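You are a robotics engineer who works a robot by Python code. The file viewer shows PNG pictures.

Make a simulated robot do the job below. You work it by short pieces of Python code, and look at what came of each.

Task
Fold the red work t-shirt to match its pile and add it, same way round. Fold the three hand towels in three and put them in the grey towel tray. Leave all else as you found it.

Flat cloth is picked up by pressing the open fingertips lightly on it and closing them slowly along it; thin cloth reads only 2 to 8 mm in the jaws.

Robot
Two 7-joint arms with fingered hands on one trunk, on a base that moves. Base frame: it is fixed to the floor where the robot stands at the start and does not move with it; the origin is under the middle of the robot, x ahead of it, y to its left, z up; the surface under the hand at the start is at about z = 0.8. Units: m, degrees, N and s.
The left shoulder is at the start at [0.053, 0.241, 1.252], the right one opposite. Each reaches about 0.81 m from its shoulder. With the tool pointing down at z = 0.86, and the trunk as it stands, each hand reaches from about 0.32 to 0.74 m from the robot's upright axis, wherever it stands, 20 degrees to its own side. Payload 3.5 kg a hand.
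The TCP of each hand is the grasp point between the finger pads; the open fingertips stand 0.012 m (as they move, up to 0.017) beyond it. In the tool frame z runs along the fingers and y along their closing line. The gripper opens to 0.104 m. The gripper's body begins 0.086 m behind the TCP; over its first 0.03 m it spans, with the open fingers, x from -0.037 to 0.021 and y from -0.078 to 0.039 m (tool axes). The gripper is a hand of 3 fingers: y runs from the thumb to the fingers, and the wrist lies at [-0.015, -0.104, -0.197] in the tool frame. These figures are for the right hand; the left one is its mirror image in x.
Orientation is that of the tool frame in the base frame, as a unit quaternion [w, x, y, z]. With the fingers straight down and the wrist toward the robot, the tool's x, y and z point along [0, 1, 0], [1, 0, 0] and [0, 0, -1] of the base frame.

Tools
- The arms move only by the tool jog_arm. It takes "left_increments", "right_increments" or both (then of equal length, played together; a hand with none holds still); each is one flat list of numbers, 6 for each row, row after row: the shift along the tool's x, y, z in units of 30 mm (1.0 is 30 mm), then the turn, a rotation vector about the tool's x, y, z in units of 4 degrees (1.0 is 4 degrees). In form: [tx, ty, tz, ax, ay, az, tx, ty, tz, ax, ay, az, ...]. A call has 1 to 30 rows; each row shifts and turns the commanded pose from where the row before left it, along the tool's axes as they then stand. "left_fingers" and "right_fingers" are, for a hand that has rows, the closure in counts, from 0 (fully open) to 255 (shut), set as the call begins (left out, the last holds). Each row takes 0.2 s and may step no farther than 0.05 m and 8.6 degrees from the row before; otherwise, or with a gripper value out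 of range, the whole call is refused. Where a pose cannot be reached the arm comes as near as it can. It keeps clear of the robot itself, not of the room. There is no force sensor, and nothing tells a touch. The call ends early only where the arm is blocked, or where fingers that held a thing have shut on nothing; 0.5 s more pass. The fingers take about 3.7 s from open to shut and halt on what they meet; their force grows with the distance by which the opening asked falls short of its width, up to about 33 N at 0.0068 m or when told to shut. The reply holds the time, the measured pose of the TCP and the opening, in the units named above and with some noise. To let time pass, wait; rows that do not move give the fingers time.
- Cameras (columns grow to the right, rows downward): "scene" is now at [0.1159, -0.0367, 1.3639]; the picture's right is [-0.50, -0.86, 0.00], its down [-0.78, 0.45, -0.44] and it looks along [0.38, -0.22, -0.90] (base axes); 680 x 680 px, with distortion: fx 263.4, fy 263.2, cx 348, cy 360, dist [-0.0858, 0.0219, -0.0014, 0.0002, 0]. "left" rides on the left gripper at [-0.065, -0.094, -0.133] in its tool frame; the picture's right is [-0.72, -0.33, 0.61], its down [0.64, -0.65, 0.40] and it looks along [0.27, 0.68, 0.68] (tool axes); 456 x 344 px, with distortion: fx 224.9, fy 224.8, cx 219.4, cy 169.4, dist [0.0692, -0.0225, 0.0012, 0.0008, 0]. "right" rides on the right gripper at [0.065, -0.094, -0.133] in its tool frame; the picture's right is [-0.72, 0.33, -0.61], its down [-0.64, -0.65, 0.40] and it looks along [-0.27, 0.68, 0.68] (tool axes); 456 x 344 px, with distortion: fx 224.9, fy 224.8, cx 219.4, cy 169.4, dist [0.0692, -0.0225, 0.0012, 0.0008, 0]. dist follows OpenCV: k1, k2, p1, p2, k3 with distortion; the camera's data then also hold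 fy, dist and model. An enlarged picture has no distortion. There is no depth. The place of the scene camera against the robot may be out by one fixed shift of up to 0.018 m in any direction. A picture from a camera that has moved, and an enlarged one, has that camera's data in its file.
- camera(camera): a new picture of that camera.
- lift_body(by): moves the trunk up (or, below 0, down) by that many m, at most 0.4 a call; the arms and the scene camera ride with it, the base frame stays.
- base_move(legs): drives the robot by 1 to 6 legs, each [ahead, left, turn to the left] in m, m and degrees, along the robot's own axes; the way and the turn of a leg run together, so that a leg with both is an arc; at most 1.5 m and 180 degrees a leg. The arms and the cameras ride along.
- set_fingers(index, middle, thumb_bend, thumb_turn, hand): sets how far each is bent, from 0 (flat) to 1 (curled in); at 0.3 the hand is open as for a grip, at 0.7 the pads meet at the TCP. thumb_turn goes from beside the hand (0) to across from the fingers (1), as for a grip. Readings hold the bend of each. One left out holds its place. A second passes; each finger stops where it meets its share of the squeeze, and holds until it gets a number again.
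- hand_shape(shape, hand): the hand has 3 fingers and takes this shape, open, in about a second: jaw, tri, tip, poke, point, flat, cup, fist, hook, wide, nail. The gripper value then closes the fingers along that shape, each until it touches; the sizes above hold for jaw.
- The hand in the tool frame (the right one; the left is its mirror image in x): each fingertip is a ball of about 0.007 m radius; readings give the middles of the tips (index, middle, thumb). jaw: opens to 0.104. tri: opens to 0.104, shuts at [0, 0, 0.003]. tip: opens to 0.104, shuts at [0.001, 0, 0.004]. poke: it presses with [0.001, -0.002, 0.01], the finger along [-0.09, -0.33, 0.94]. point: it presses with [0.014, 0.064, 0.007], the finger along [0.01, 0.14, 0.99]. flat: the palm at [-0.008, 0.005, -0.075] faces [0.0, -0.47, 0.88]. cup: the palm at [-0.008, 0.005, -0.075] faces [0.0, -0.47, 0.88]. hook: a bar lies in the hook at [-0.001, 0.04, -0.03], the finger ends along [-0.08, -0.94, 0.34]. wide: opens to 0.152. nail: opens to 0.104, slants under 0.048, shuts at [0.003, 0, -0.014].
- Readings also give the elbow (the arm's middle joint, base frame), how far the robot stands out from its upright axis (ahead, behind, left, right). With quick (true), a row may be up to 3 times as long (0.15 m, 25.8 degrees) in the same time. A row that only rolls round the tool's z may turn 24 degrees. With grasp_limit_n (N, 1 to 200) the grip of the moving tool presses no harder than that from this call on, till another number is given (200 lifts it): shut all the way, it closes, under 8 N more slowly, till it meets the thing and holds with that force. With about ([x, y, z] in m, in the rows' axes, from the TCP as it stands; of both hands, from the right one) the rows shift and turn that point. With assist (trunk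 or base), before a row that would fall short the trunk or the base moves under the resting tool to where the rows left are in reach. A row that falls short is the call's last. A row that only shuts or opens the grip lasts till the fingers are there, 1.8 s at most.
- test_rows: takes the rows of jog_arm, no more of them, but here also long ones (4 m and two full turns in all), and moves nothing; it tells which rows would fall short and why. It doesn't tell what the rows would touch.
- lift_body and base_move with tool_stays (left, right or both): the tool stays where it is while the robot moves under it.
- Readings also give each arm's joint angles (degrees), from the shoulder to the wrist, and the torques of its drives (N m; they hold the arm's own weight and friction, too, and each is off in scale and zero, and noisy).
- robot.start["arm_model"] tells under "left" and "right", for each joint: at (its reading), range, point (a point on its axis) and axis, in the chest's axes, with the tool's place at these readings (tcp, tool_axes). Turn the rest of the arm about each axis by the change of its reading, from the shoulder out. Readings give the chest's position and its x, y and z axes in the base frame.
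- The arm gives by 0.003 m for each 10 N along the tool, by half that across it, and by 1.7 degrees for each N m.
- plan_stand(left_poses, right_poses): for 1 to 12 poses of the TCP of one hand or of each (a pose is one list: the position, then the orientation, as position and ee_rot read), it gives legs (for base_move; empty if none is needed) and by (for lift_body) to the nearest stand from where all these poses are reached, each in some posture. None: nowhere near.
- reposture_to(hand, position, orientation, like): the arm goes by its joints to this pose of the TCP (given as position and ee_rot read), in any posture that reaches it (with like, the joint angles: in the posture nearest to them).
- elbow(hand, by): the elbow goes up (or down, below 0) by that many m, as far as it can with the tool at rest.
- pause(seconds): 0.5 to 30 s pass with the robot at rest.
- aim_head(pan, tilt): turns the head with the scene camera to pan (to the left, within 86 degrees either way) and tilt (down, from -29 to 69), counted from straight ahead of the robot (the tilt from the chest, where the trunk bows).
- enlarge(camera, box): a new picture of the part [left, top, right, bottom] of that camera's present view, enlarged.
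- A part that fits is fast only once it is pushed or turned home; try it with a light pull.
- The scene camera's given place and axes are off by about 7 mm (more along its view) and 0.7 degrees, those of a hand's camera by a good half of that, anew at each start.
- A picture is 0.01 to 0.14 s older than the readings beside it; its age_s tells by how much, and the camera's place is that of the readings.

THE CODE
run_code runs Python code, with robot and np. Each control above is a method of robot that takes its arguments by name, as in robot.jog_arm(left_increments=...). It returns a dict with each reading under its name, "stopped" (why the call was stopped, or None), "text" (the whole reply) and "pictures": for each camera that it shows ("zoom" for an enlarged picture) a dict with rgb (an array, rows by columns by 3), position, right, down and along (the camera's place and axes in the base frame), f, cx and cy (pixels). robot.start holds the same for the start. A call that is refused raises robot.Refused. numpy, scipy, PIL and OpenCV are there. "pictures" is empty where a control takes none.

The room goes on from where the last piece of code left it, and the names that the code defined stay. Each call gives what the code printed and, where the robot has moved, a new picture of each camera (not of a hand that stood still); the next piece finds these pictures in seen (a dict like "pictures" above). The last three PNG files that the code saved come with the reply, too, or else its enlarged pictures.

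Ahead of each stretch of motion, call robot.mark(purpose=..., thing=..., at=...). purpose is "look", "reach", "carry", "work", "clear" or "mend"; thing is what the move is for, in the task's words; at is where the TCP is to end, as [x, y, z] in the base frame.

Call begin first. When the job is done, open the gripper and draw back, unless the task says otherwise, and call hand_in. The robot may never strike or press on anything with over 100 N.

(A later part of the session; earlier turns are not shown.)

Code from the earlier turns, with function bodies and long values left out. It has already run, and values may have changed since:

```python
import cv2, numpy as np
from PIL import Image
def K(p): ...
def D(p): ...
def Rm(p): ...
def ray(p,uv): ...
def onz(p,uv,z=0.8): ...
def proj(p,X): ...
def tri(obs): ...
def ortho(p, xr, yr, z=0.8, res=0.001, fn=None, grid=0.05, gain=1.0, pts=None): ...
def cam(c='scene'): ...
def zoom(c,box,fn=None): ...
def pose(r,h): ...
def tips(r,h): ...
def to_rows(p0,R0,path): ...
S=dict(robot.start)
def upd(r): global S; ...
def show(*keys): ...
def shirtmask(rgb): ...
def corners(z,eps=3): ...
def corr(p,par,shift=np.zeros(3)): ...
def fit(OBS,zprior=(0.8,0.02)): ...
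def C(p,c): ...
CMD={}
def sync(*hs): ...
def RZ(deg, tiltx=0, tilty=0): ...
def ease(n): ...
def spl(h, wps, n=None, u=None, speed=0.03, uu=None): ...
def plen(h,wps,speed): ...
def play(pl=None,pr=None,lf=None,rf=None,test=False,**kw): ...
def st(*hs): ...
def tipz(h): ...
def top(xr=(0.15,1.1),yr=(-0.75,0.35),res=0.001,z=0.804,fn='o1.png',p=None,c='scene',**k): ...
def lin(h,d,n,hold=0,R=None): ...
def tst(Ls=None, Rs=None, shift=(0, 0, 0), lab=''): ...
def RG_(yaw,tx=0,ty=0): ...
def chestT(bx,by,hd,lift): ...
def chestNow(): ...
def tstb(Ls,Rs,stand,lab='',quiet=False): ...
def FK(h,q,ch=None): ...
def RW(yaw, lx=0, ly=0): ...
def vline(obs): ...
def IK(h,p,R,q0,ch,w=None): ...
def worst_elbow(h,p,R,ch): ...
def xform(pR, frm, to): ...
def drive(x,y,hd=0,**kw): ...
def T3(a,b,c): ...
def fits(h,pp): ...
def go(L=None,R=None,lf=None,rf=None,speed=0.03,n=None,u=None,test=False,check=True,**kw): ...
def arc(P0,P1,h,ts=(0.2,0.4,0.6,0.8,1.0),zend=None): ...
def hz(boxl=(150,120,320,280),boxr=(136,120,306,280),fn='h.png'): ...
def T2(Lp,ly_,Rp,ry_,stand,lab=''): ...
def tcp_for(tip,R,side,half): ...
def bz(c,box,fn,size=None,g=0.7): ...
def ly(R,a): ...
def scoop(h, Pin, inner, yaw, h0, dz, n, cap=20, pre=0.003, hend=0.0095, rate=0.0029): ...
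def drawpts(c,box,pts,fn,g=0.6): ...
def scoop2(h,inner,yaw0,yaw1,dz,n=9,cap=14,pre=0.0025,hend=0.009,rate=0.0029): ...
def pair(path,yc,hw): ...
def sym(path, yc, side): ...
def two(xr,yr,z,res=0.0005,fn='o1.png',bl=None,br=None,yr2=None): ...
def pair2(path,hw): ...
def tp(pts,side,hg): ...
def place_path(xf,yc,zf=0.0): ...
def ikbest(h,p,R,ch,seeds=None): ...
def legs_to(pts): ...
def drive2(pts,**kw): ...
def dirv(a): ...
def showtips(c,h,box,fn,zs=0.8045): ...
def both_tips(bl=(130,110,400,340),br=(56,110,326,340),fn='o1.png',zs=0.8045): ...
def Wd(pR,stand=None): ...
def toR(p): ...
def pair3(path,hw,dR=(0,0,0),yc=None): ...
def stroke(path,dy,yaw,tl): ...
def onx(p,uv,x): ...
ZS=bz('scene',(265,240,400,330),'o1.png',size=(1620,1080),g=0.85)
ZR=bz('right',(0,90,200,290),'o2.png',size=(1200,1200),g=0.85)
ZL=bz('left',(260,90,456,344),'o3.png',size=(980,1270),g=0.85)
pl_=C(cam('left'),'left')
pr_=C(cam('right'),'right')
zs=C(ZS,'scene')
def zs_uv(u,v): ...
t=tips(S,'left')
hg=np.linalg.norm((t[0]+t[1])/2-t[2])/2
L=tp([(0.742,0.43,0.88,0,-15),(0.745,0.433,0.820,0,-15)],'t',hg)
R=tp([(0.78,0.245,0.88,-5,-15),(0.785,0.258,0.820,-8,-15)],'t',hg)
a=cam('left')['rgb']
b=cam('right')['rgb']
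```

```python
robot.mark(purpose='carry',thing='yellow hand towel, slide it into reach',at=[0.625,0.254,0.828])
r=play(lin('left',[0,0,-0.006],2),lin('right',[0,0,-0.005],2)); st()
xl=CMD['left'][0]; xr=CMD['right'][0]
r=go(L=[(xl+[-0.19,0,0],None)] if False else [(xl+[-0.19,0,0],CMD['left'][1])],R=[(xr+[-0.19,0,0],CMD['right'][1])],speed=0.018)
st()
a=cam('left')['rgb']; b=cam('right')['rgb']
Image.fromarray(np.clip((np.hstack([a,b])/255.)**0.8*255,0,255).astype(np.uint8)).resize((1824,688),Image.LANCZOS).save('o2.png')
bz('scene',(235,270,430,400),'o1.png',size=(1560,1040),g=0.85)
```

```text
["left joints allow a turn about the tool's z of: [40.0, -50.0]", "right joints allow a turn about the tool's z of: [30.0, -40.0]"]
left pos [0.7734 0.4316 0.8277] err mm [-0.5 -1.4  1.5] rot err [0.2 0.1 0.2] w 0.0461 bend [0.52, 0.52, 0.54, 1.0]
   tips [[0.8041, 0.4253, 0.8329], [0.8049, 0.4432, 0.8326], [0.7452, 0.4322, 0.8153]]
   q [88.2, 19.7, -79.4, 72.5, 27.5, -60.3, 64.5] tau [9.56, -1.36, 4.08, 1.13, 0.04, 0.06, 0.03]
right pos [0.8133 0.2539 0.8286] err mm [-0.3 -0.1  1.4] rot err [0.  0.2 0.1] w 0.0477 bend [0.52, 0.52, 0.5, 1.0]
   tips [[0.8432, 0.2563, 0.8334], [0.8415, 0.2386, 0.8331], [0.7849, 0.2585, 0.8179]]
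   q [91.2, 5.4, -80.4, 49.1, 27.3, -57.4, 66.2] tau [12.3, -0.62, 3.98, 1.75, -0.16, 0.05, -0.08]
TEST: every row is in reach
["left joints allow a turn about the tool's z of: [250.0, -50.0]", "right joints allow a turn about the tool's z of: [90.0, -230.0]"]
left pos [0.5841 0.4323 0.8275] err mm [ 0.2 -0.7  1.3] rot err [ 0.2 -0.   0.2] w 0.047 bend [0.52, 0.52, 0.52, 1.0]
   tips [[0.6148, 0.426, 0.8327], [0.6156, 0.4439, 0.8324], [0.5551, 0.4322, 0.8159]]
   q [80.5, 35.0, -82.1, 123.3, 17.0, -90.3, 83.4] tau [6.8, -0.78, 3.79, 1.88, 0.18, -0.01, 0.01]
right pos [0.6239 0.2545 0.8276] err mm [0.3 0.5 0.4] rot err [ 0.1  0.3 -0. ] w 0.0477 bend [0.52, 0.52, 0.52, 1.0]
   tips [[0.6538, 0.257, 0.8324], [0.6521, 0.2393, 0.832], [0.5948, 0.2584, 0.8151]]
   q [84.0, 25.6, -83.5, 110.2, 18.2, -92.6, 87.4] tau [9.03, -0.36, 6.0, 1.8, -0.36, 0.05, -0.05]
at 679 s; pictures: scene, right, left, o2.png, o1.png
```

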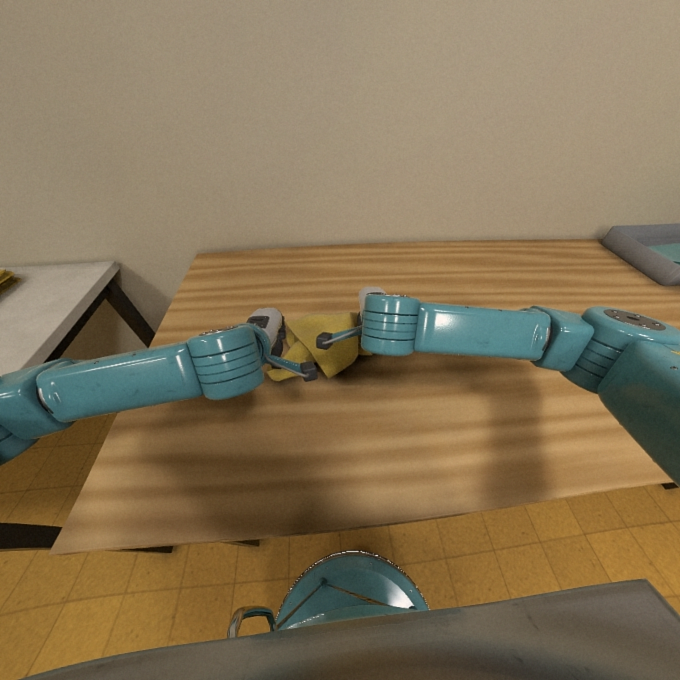

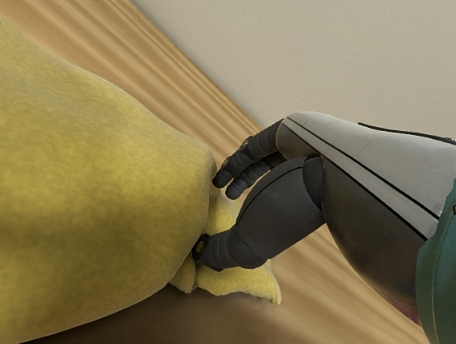

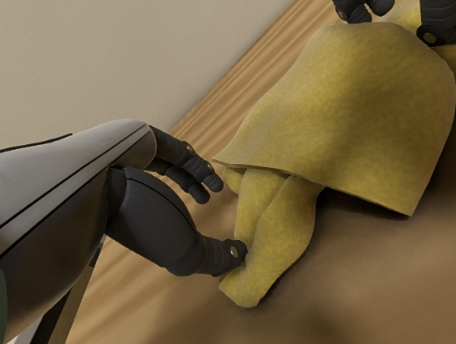

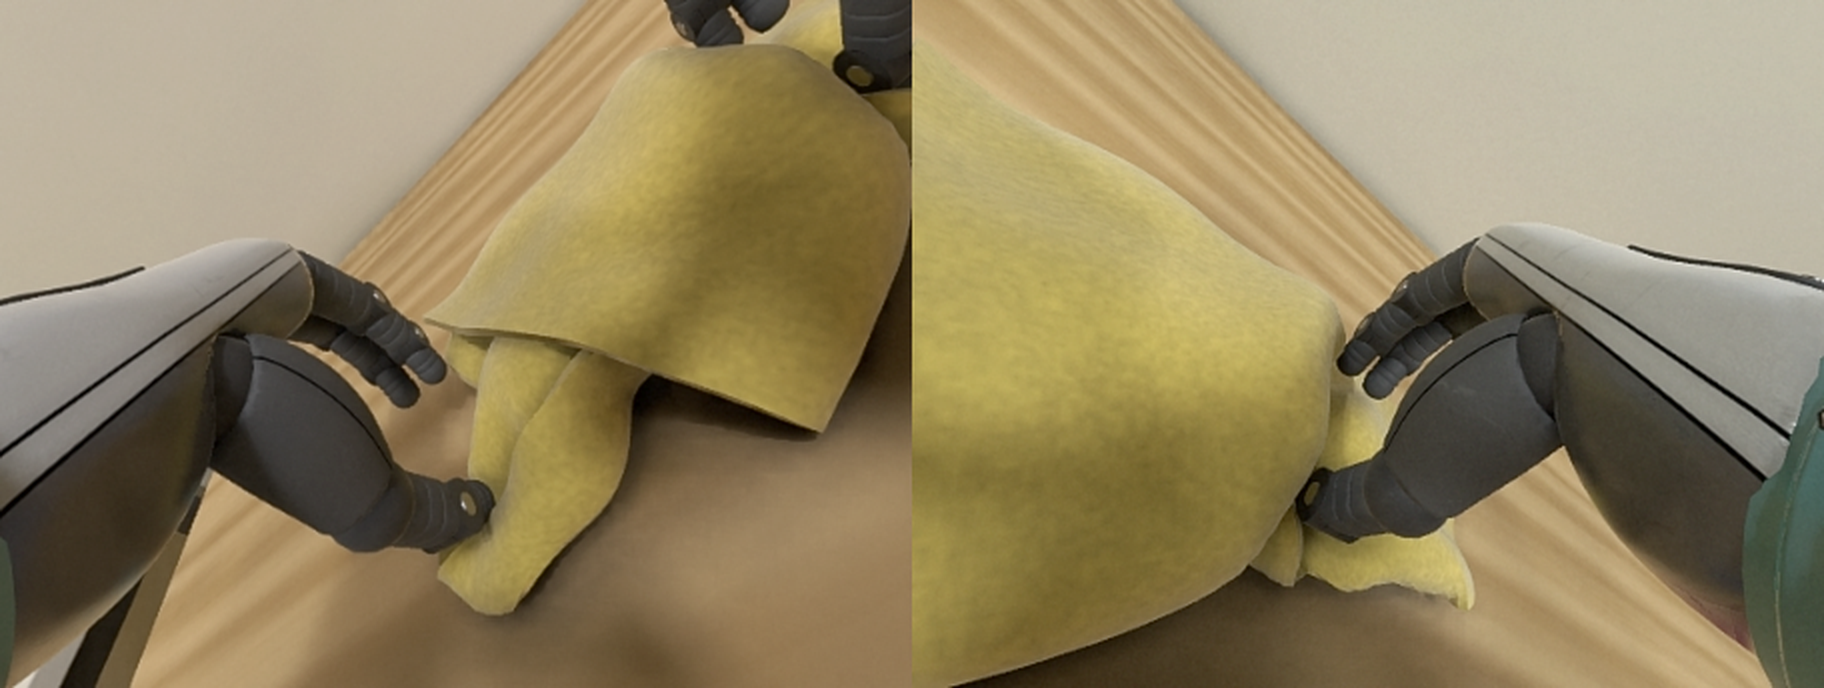

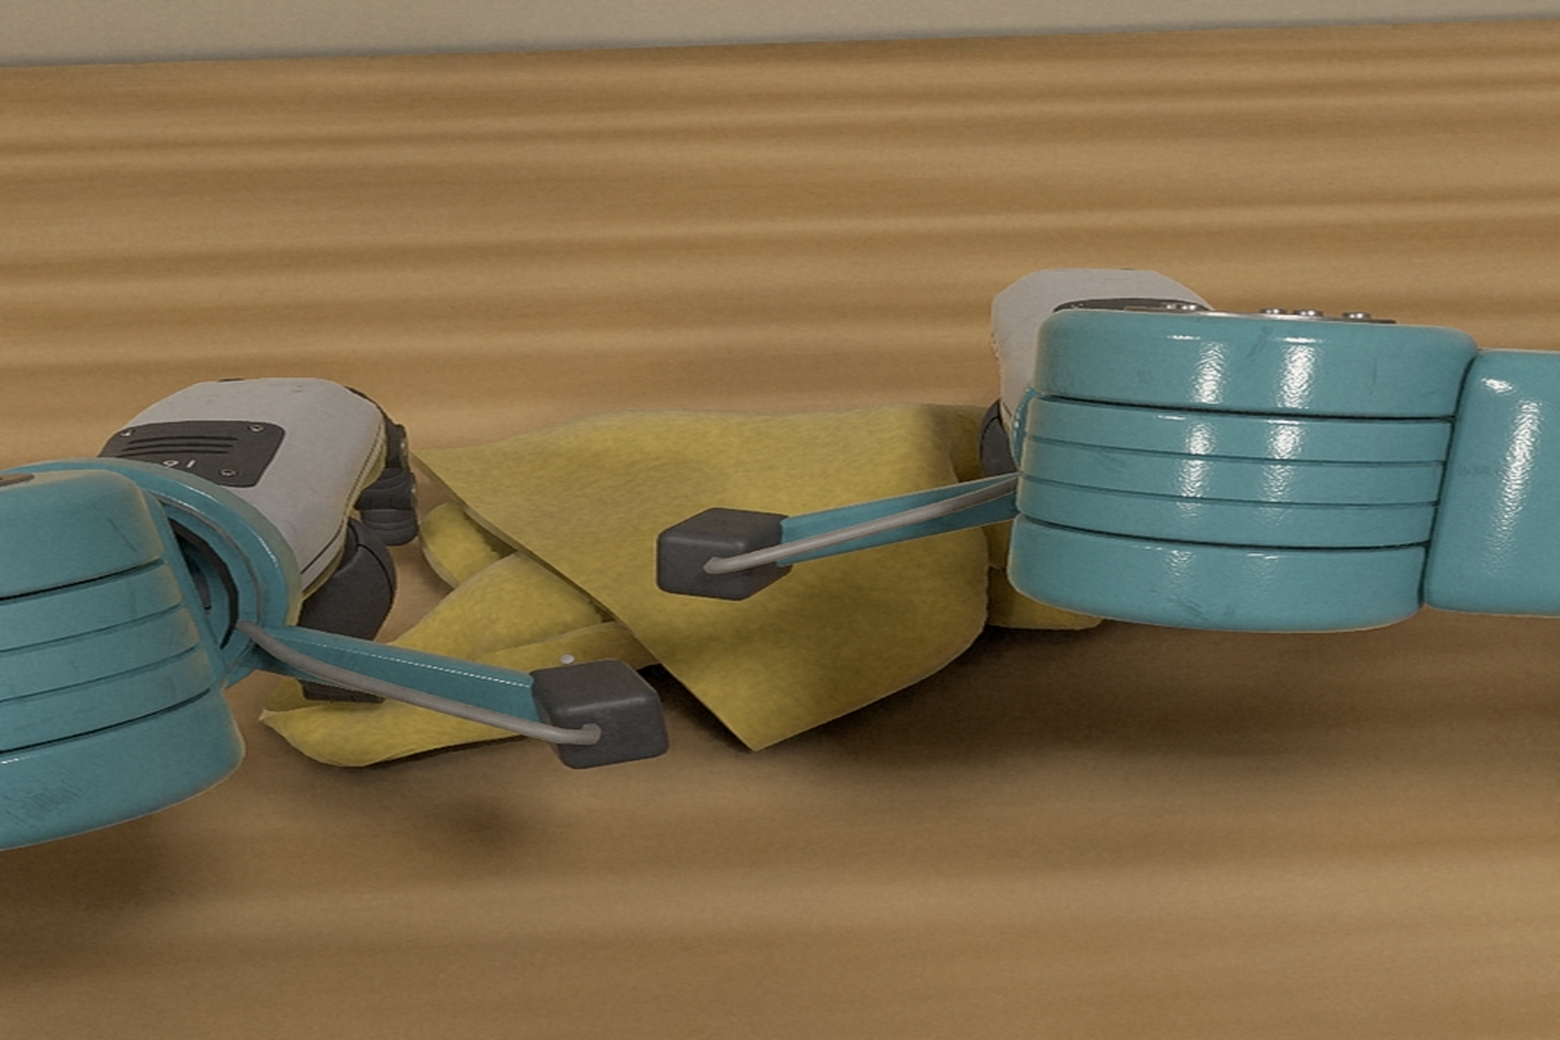

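```python
robot.mark(purpose='reach',thing='yellow hand towel, corners of its short edge',at=[0.66,0.19,0.813])
L=[((0.59,0.432,0.865),RG_(0,-12)),((0.645,0.42,0.90),RG_(-5,0))]
R=[((0.625,0.25,0.875),RG_(-5,-12)),((0.655,0.19,0.895),RG_(5,0))]
r=go(L=L,R=R,n=7)
ps=C(cam('scene'),'scene'); pl_=C(cam('left'),'left'); pr_=C(cam('right'),'right')
a=ortho(pl_,(0.50,0.78),(0.12,0.50),z=0.815,res=0.0005,gain=1.2); b=ortho(pr_,(0.50,0.78),(0.12,0.50),z=0.806,res=0.0005,gain=1.2)
Image.fromarray(np.hstack([a,b])).save('o1.png')
a=pl_['rgb']; b=pr_['rgb']
Image.fromarray(np.clip((np.hstack([a,b])/255.)**0.8*255,0,255).astype(np.uint8)).resize((1824,688),Image.LANCZOS).save('o2.png')
ZS=bz('scene',(250,275,430,395),'o3.png',size=(1620,1080),g=0.85)
```

```text
TEST: every row is in reach
["left joints allow a turn about the tool's z of: [120.0, -110.0]", "right joints allow a turn about the tool's z of: [120.0, -110.0]"]
at 681 s; pictures: scene, right, left, o1.png, o2.png, o3.png
```

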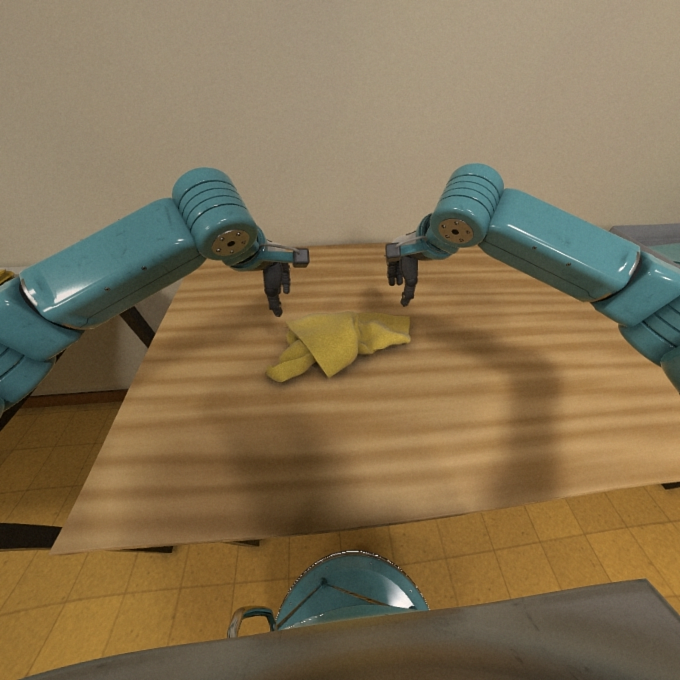

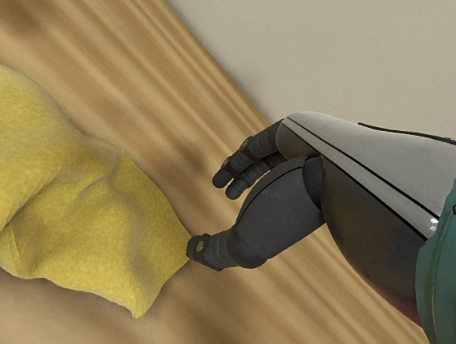

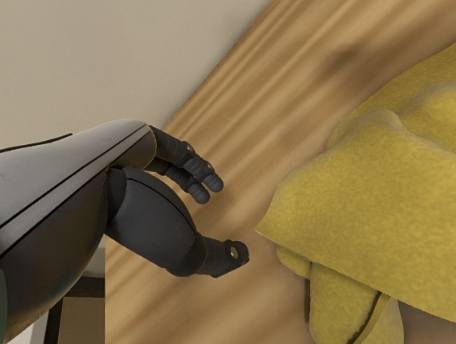

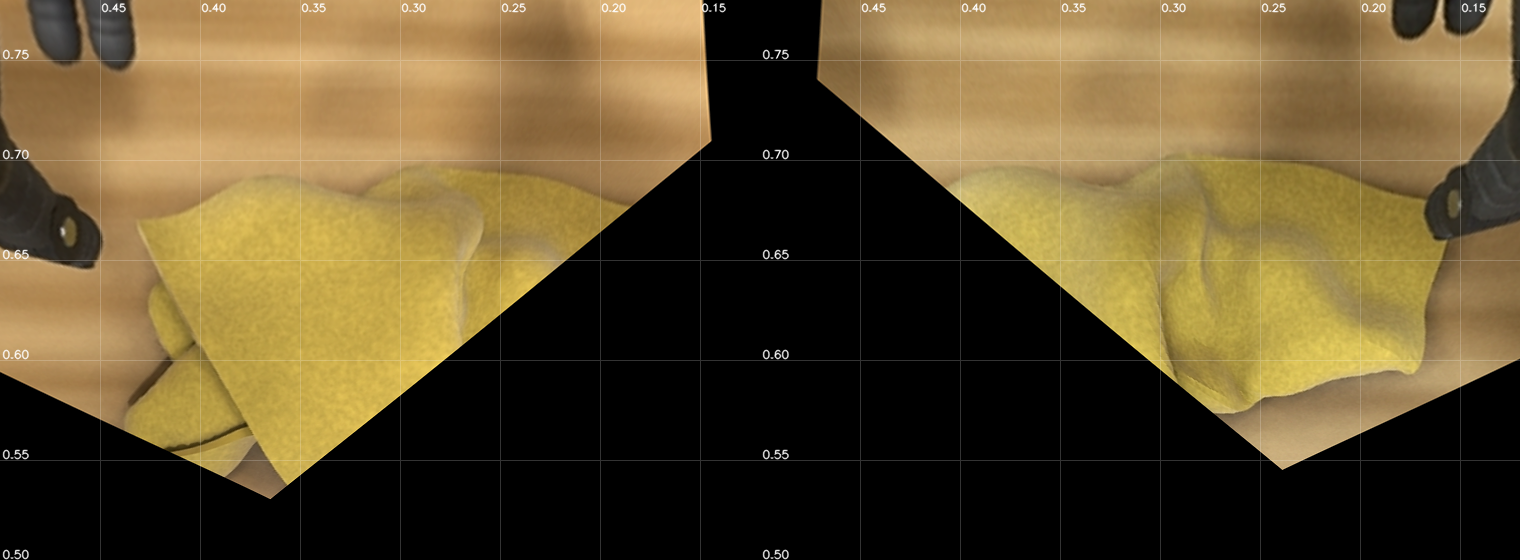

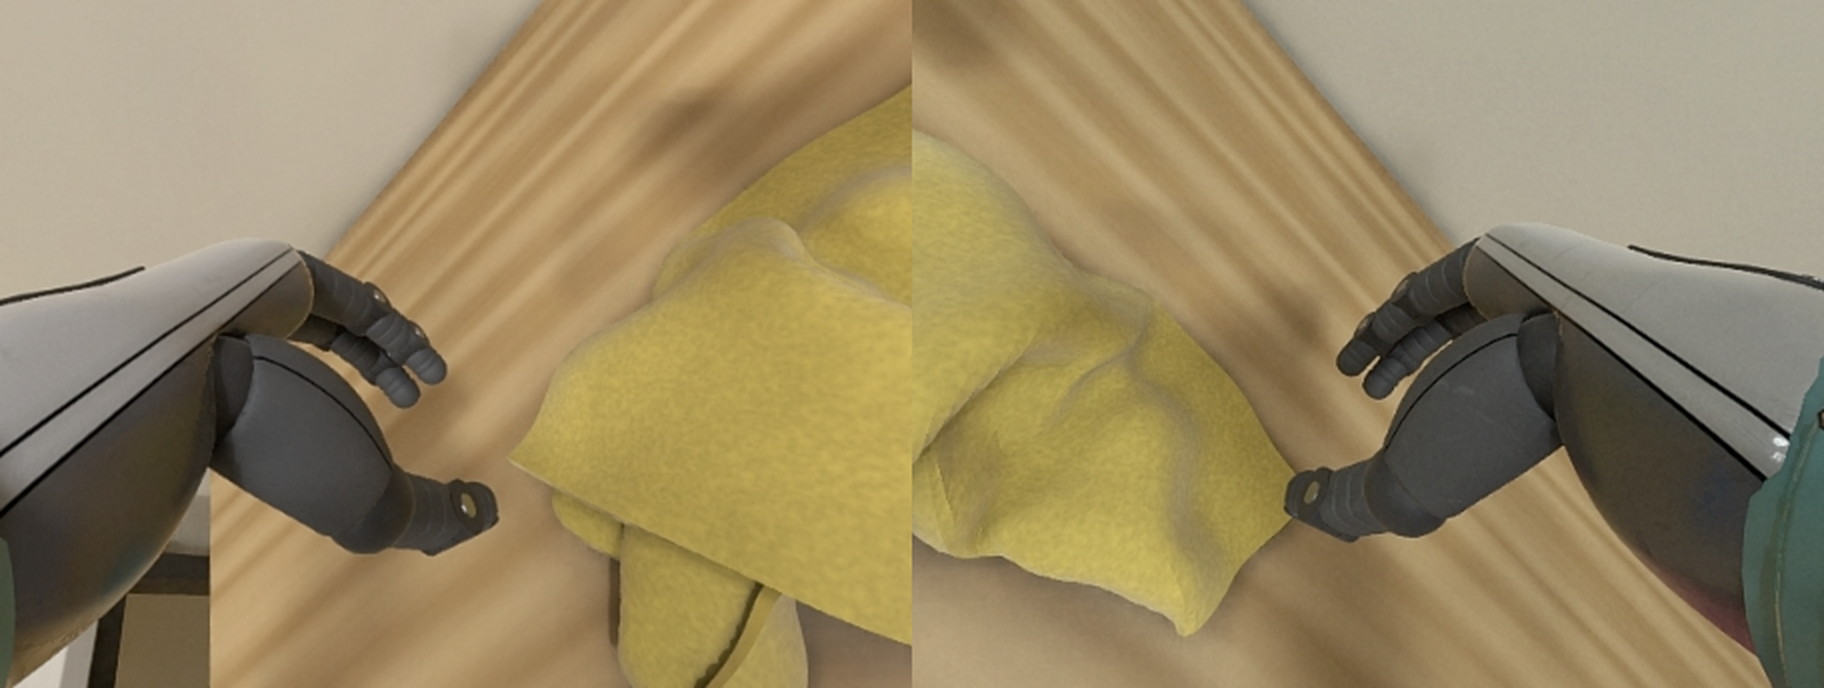

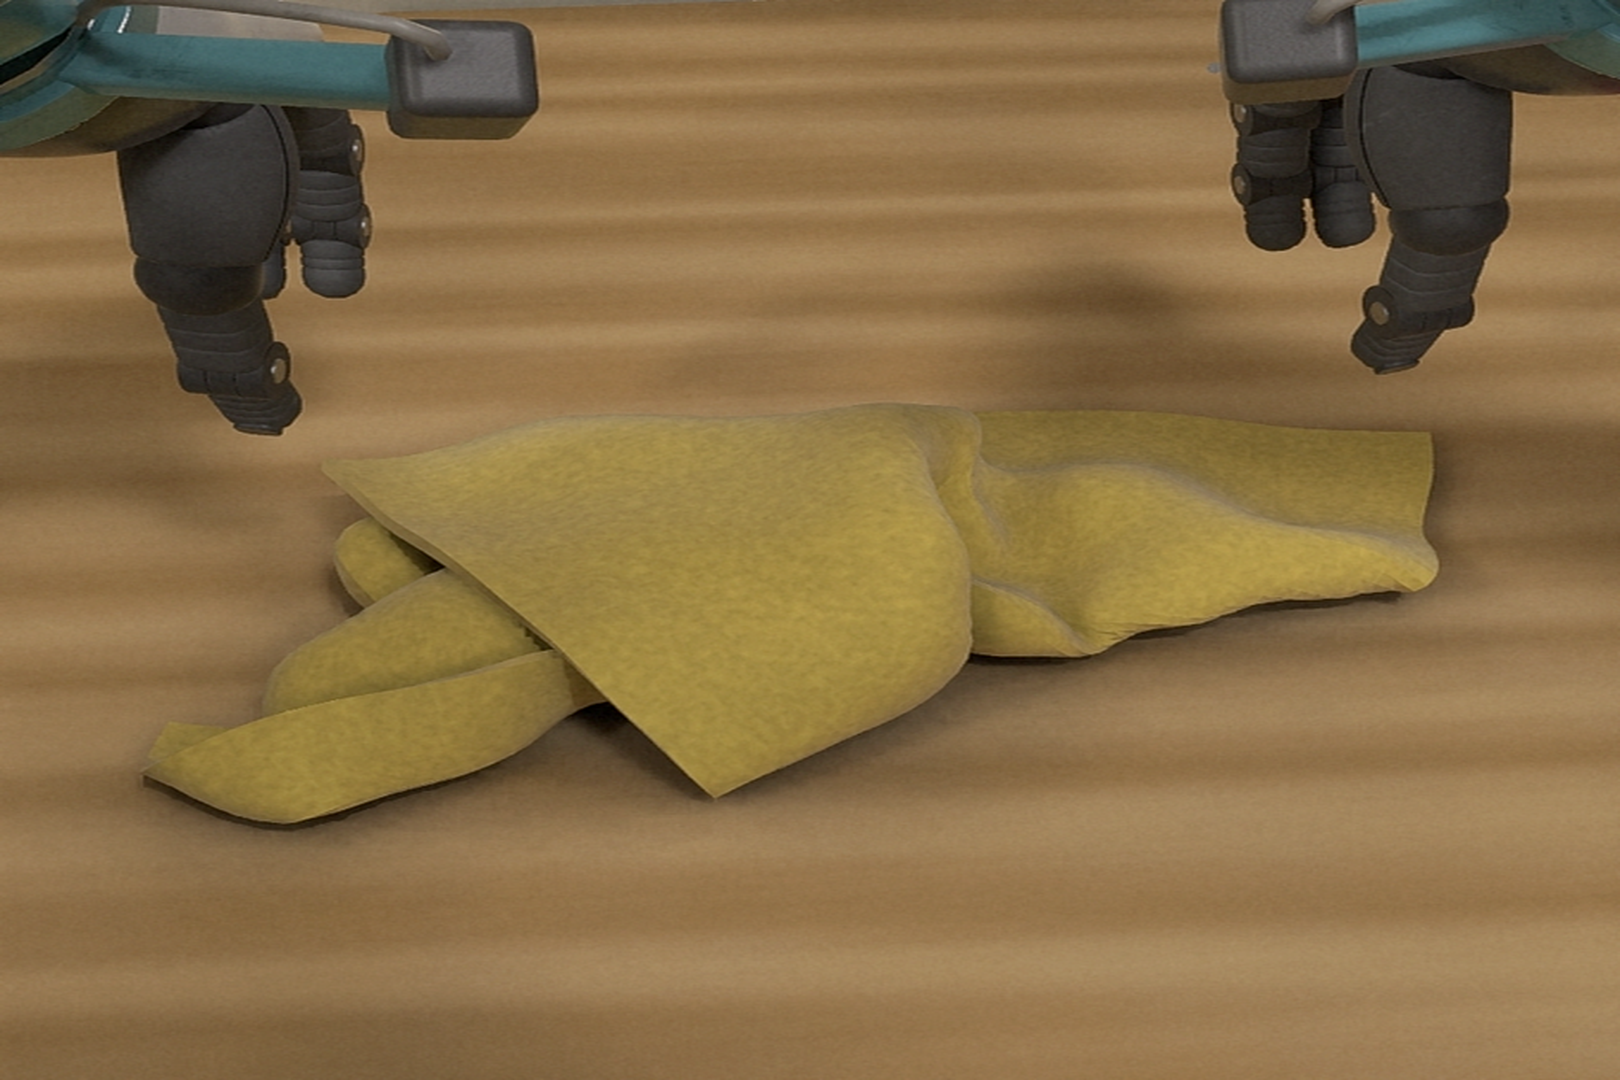

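```python
zs=C(ZS,'scene')
print('B',tri([(pl_,(255,229.5)),(zs,zs_uv(322,465))]))
print('B edge/under-lobe',tri([(pl_,(277,245.5)),(zs,zs_uv(372,517))]))
print('A',onz(zs,zs_uv(1432,433),0.8045))
print('nearR',tri([(pr_,(137,317)),(zs,zs_uv(1420,590))]))
zl=C(zoom('left',(235,150,345,290)),'left'); Image.fromarray(zl['rgb']).resize((1368,1041),Image.LANCZOS).save('o1.png')
z2=C(zoom('scene',(275,305,335,365)),'scene'); Image.fromarray(np.clip((z2['rgb']/255.)**0.8*255,0,255).astype(np.uint8)).resize((1020,1020),Image.LANCZOS).save('o2.png')
ortho(zs,(0.50,0.76),(0.12,0.50),z=0.8045,res=0.0004,gain=1.2,fn='o3.png'); pass
```

```text
B (array([0.6581, 0.4251, 0.8305]), [np.float64(0.0002972327600403328), np.float64(0.0002972327600402766)])
B edge/under-lobe (array([0.6309, 0.4139, 0.8312]), [np.float64(0.0016746859195465836), np.float64(0.0016746859195464533)])
A [[0.6764 0.1498 0.8045]]
nearR (array([0.594 , 0.1741, 0.8081]), [np.float64(0.00024039247798816245), np.float64(0.00024039247798819007)])
at 681 s; pictures: o1.png, o2.png, o3.png
```

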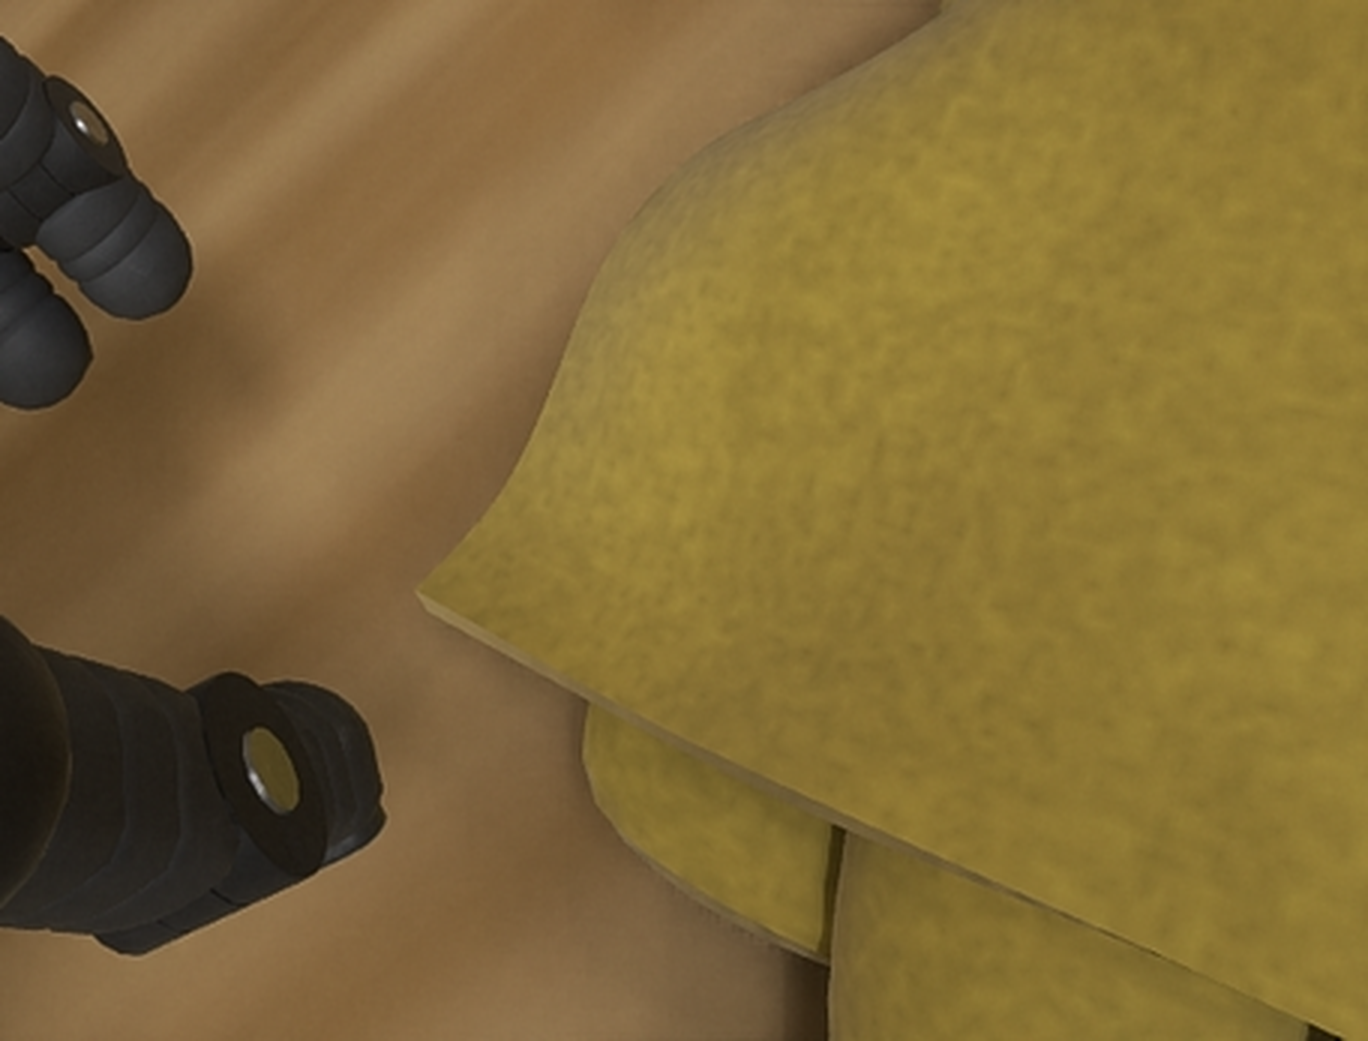

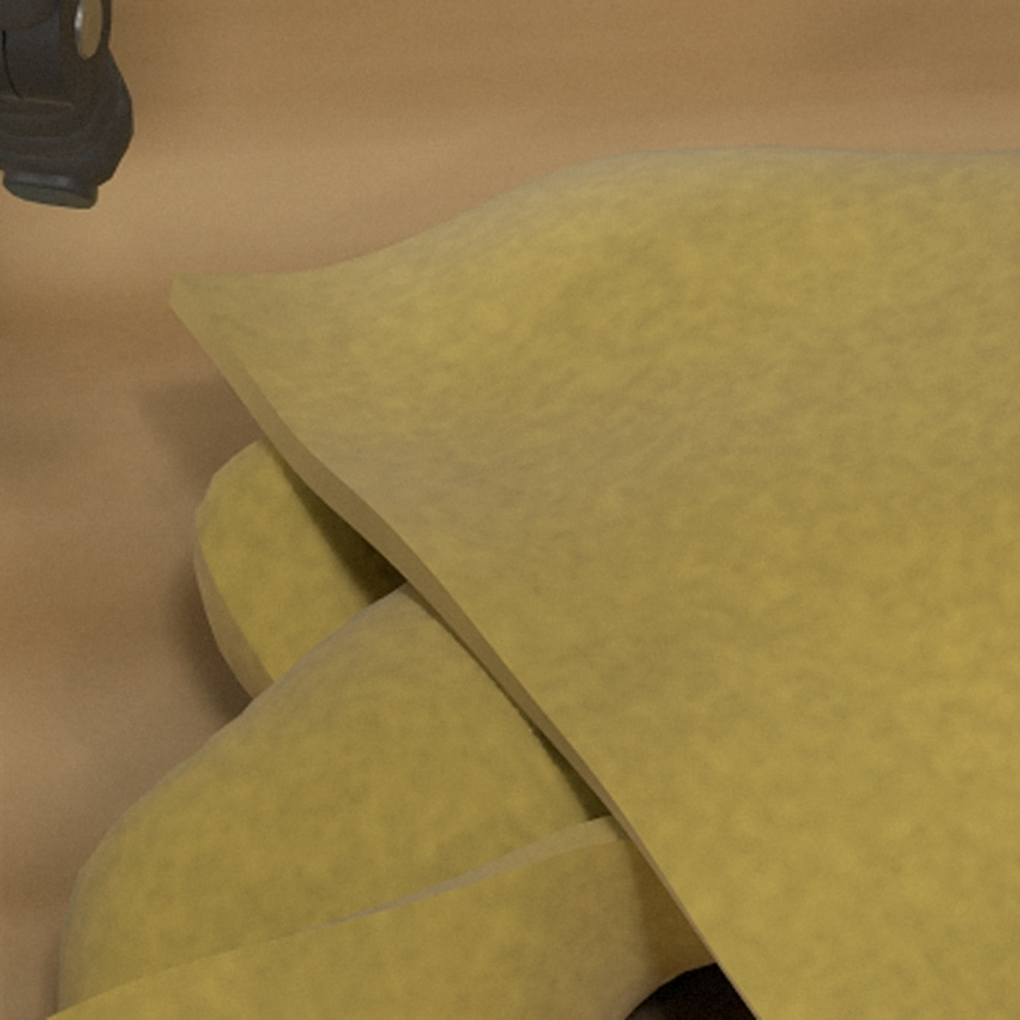

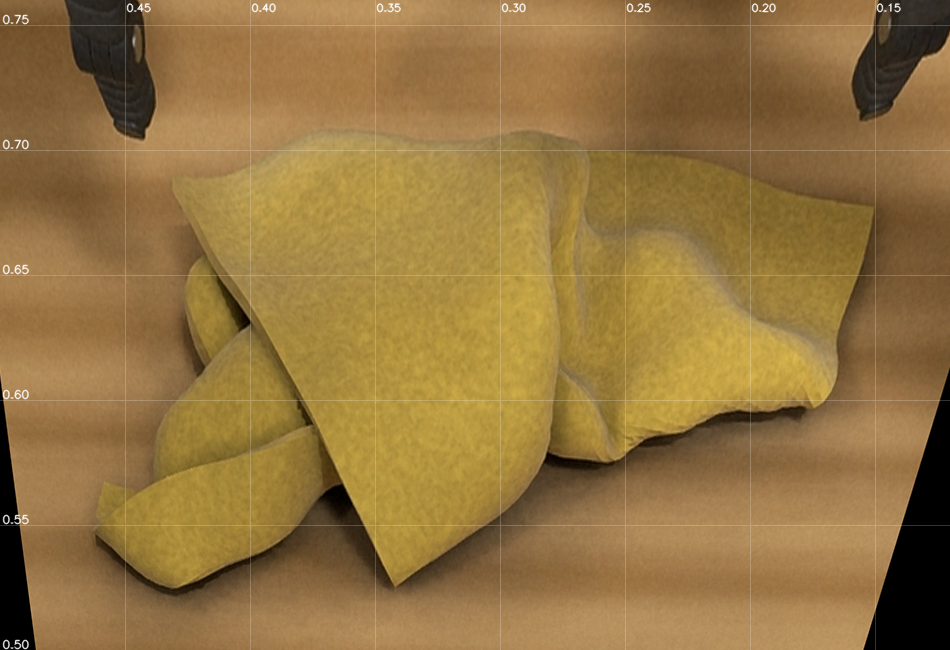

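```python
hgl=hg
yl=30; yr_=-8
L=tp([(0.635,0.396,0.865,20,18),(0.634,0.391,0.838,yl,28)],'t',hgl)
span=0.056
fr=np.array([0.672,0.173,0]); gr=fr-dirv(yr_)*span/2
R=[(gr+[0,0,0.85],RG_(yr_,2)),(gr+[0,0,0.814],RG_(yr_,2))]
ok=go(L=L,R=R,test=True)
if ok:
    r=go(L=L,R=R,rf=153,n=9,check=False)
    st(); hz((150,110,330,290),(126,110,306,290),'o1.png')
    bz('scene',(260,290,420,380),'o2.png',size=(1600,900),g=0.85)
```

```text
TEST: every row is in reach
["left joints allow a turn about the tool's z of: [100.0, -30.0]", "right joints allow a turn about the tool's z of: [110.0, -130.0]"]
left pos [0.6592 0.4047 0.8268] err mm [-0.3 -1.  -0.4] rot err [ 0.2  0.2 -0.1] w 0.0473 bend [0.52, 0.52, 0.52, 1.0]
   tips [[0.6848, 0.4124, 0.8097], [0.6762, 0.4281, 0.809], [0.6334, 0.3899, 0.8387]]
   q [91.0, 9.2, -67.9, 59.3, 57.9, -97.2, 74.6] tau [11.55, -1.85, 4.32, 2.24, -0.08, 0.19, 0.04]
right pos [0.645  0.177  0.8153] err mm [0.7 0.1 1.3] rot err [-0.   0.1  0. ] w 0.0423 bend [0.54, 0.54, 0.53, 1.0]
   tips [[0.6735, 0.1796, 0.8117], [0.6695, 0.1622, 0.8118], [0.6157, 0.1806, 0.812]]
   q [85.6, 34.9, -76.2, 100.3, 40.9, -82.8, 71.1] tau [8.9, 0.53, 4.97, 1.63, -0.08, 0.09, -0.04]
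at 684 s; pictures: scene, right, left, o1.png, o2.png
```

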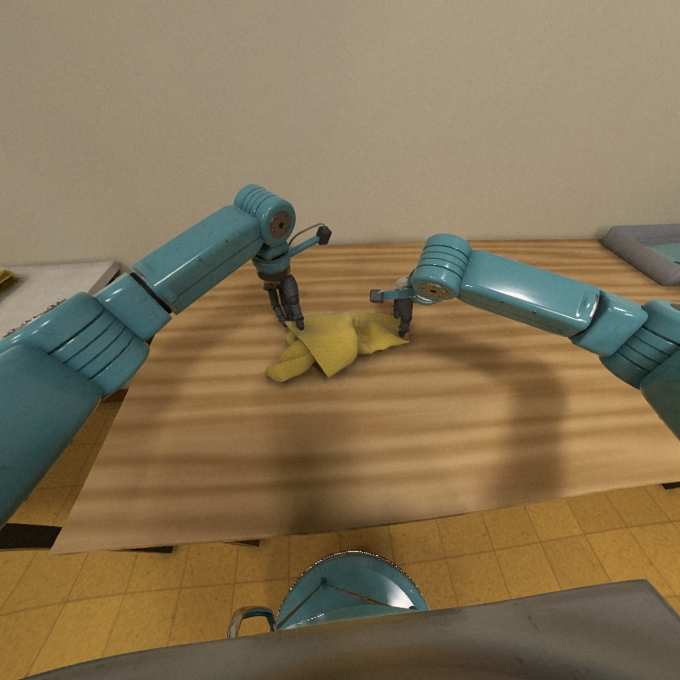

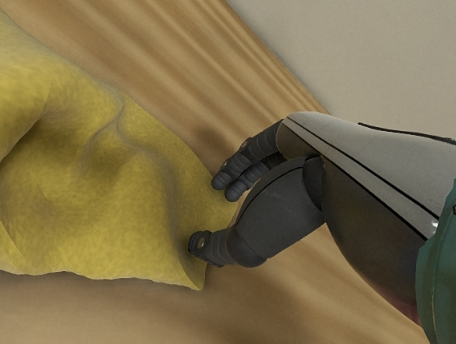

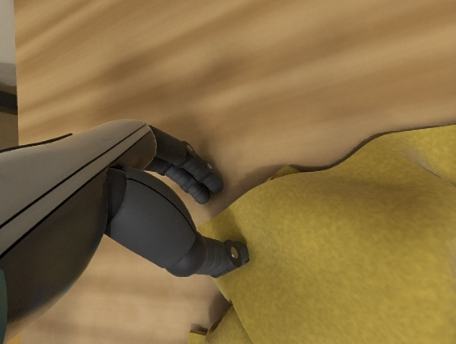

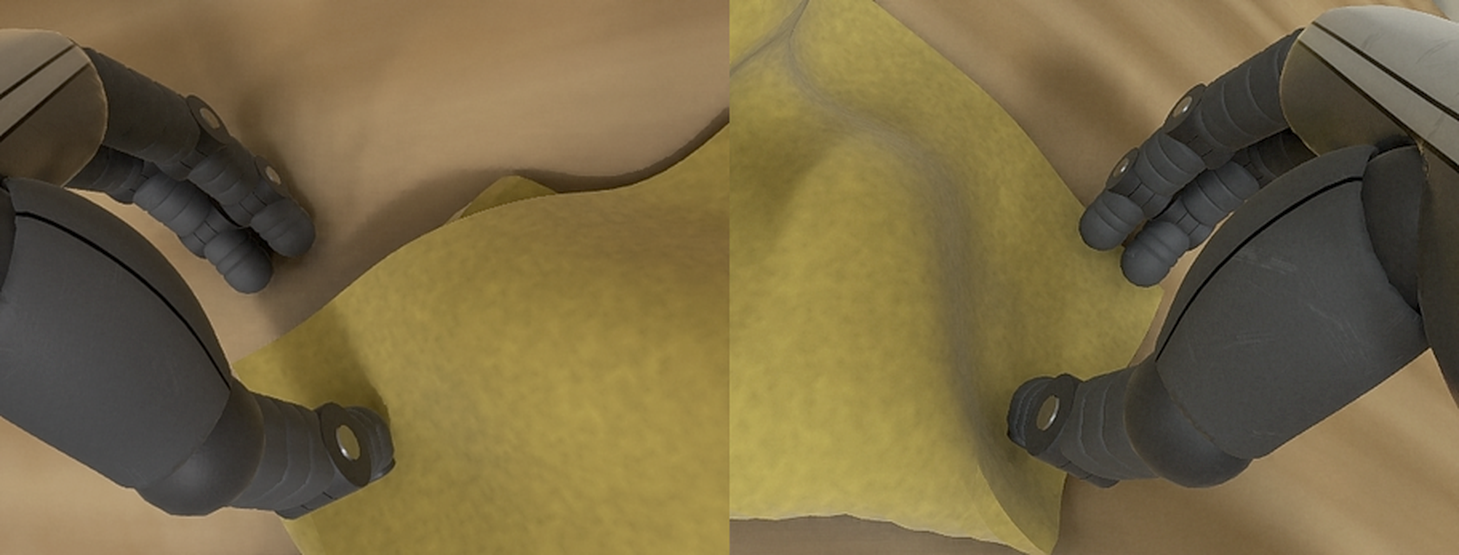

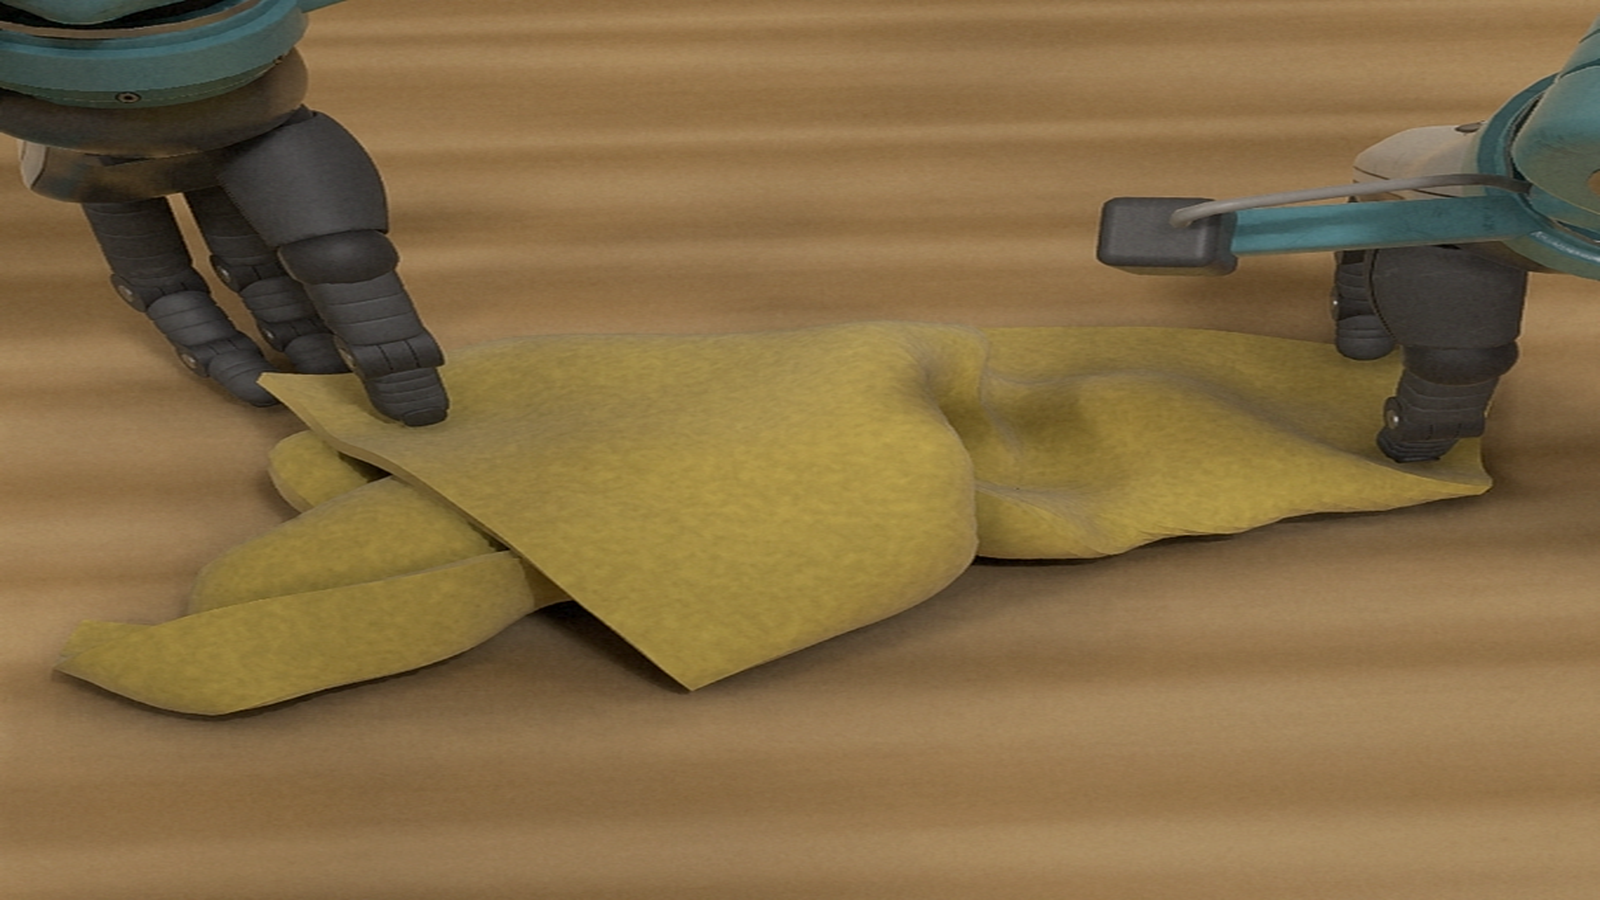

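```python
for cap in (38,34,30,28):
    pl=scoop2('left','t',yl,yl,0.029,n=10,cap=cap,pre=0.0008,hend=0.010)
    pr=lin('right',-dirv(yr_)*0.016+[0,0,0],7,3,R=RG_(yr_,0)); pr=[(p_-[0,0,0.0013],R_) for p_,R_ in pr]
    if play(pl,pr,test=True): break
print(cap)
robot.mark(purpose='reach',thing='yellow hand towel, pinch the corners',at=list(np.round(pl[-1][0],3)))
r=play(pl,pr,255,255)
print(S['left_bend'],S['right_bend'])
hz((150,110,330,290),(126,110,306,290),'o1.png')
robot.mark(purpose='carry',thing='yellow hand towel, lift to shake it out',at=[0.64,0.40,0.89])
xl=CMD['left'][0]; xr=CMD['right'][0]
r=go(L=[(xl+[0.0,0.004,0.055],RG_(20,20))],R=[(xr+[0.003,-0.003,0.06],RG_(0,0))],n=6)
st()
hz((150,110,360,320),(96,110,306,320),'o2.png')
bz('scene',(260,270,420,380),'o3.png',size=(1600,1100),g=0.85)
```

```text
TEST: every row is in reach
38
["left joints allow a turn about the tool's z of: [90.0, -20.0]", "right joints allow a turn about the tool's z of: [130.0, -150.0]"]
[0.7, 0.71, 0.7, 1.0] [0.7, 0.71, 0.67, 1.0]
TEST: every row is in reach
["left joints allow a turn about the tool's z of: [110.0, -50.0]", "right joints allow a turn about the tool's z of: [70.0, -140.0]"]
left pos [0.6422 0.3978 0.8892] err mm [-0.  -1.1 -0.6] rot err [-0.1  0.  -0. ] w 0.0 bend [0.69, 0.71, 0.7, 1.0]
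   tips [[0.6454, 0.3927, 0.8827], [0.6387, 0.408, 0.8847], [0.6332, 0.394, 0.8881]]
   q [98.0, 13.8, -72.4, 75.0, 60.9, -99.8, 75.6] tau [11.21, -1.56, 4.95, 1.62, -0.21, 0.06, 0.11]
right pos [0.6318 0.1761 0.8719] err mm [ 0.4 -0.  -0.8] rot err [-0.   0.1  0. ] w 0.0 bend [0.7, 0.71, 0.68, 1.0]
   tips [[0.634, 0.1825, 0.8685], [0.6349, 0.1653, 0.8668], [0.6219, 0.1766, 0.8687]]
   q [90.7, 39.4, -73.8, 107.4, 47.2, -83.2, 64.5] tau [10.64, 0.66, 6.99, 1.48, -0.39, 0.3, 0.02]
at 688 s; pictures: scene, right, left, o1.png, o2.png, o3.png
```

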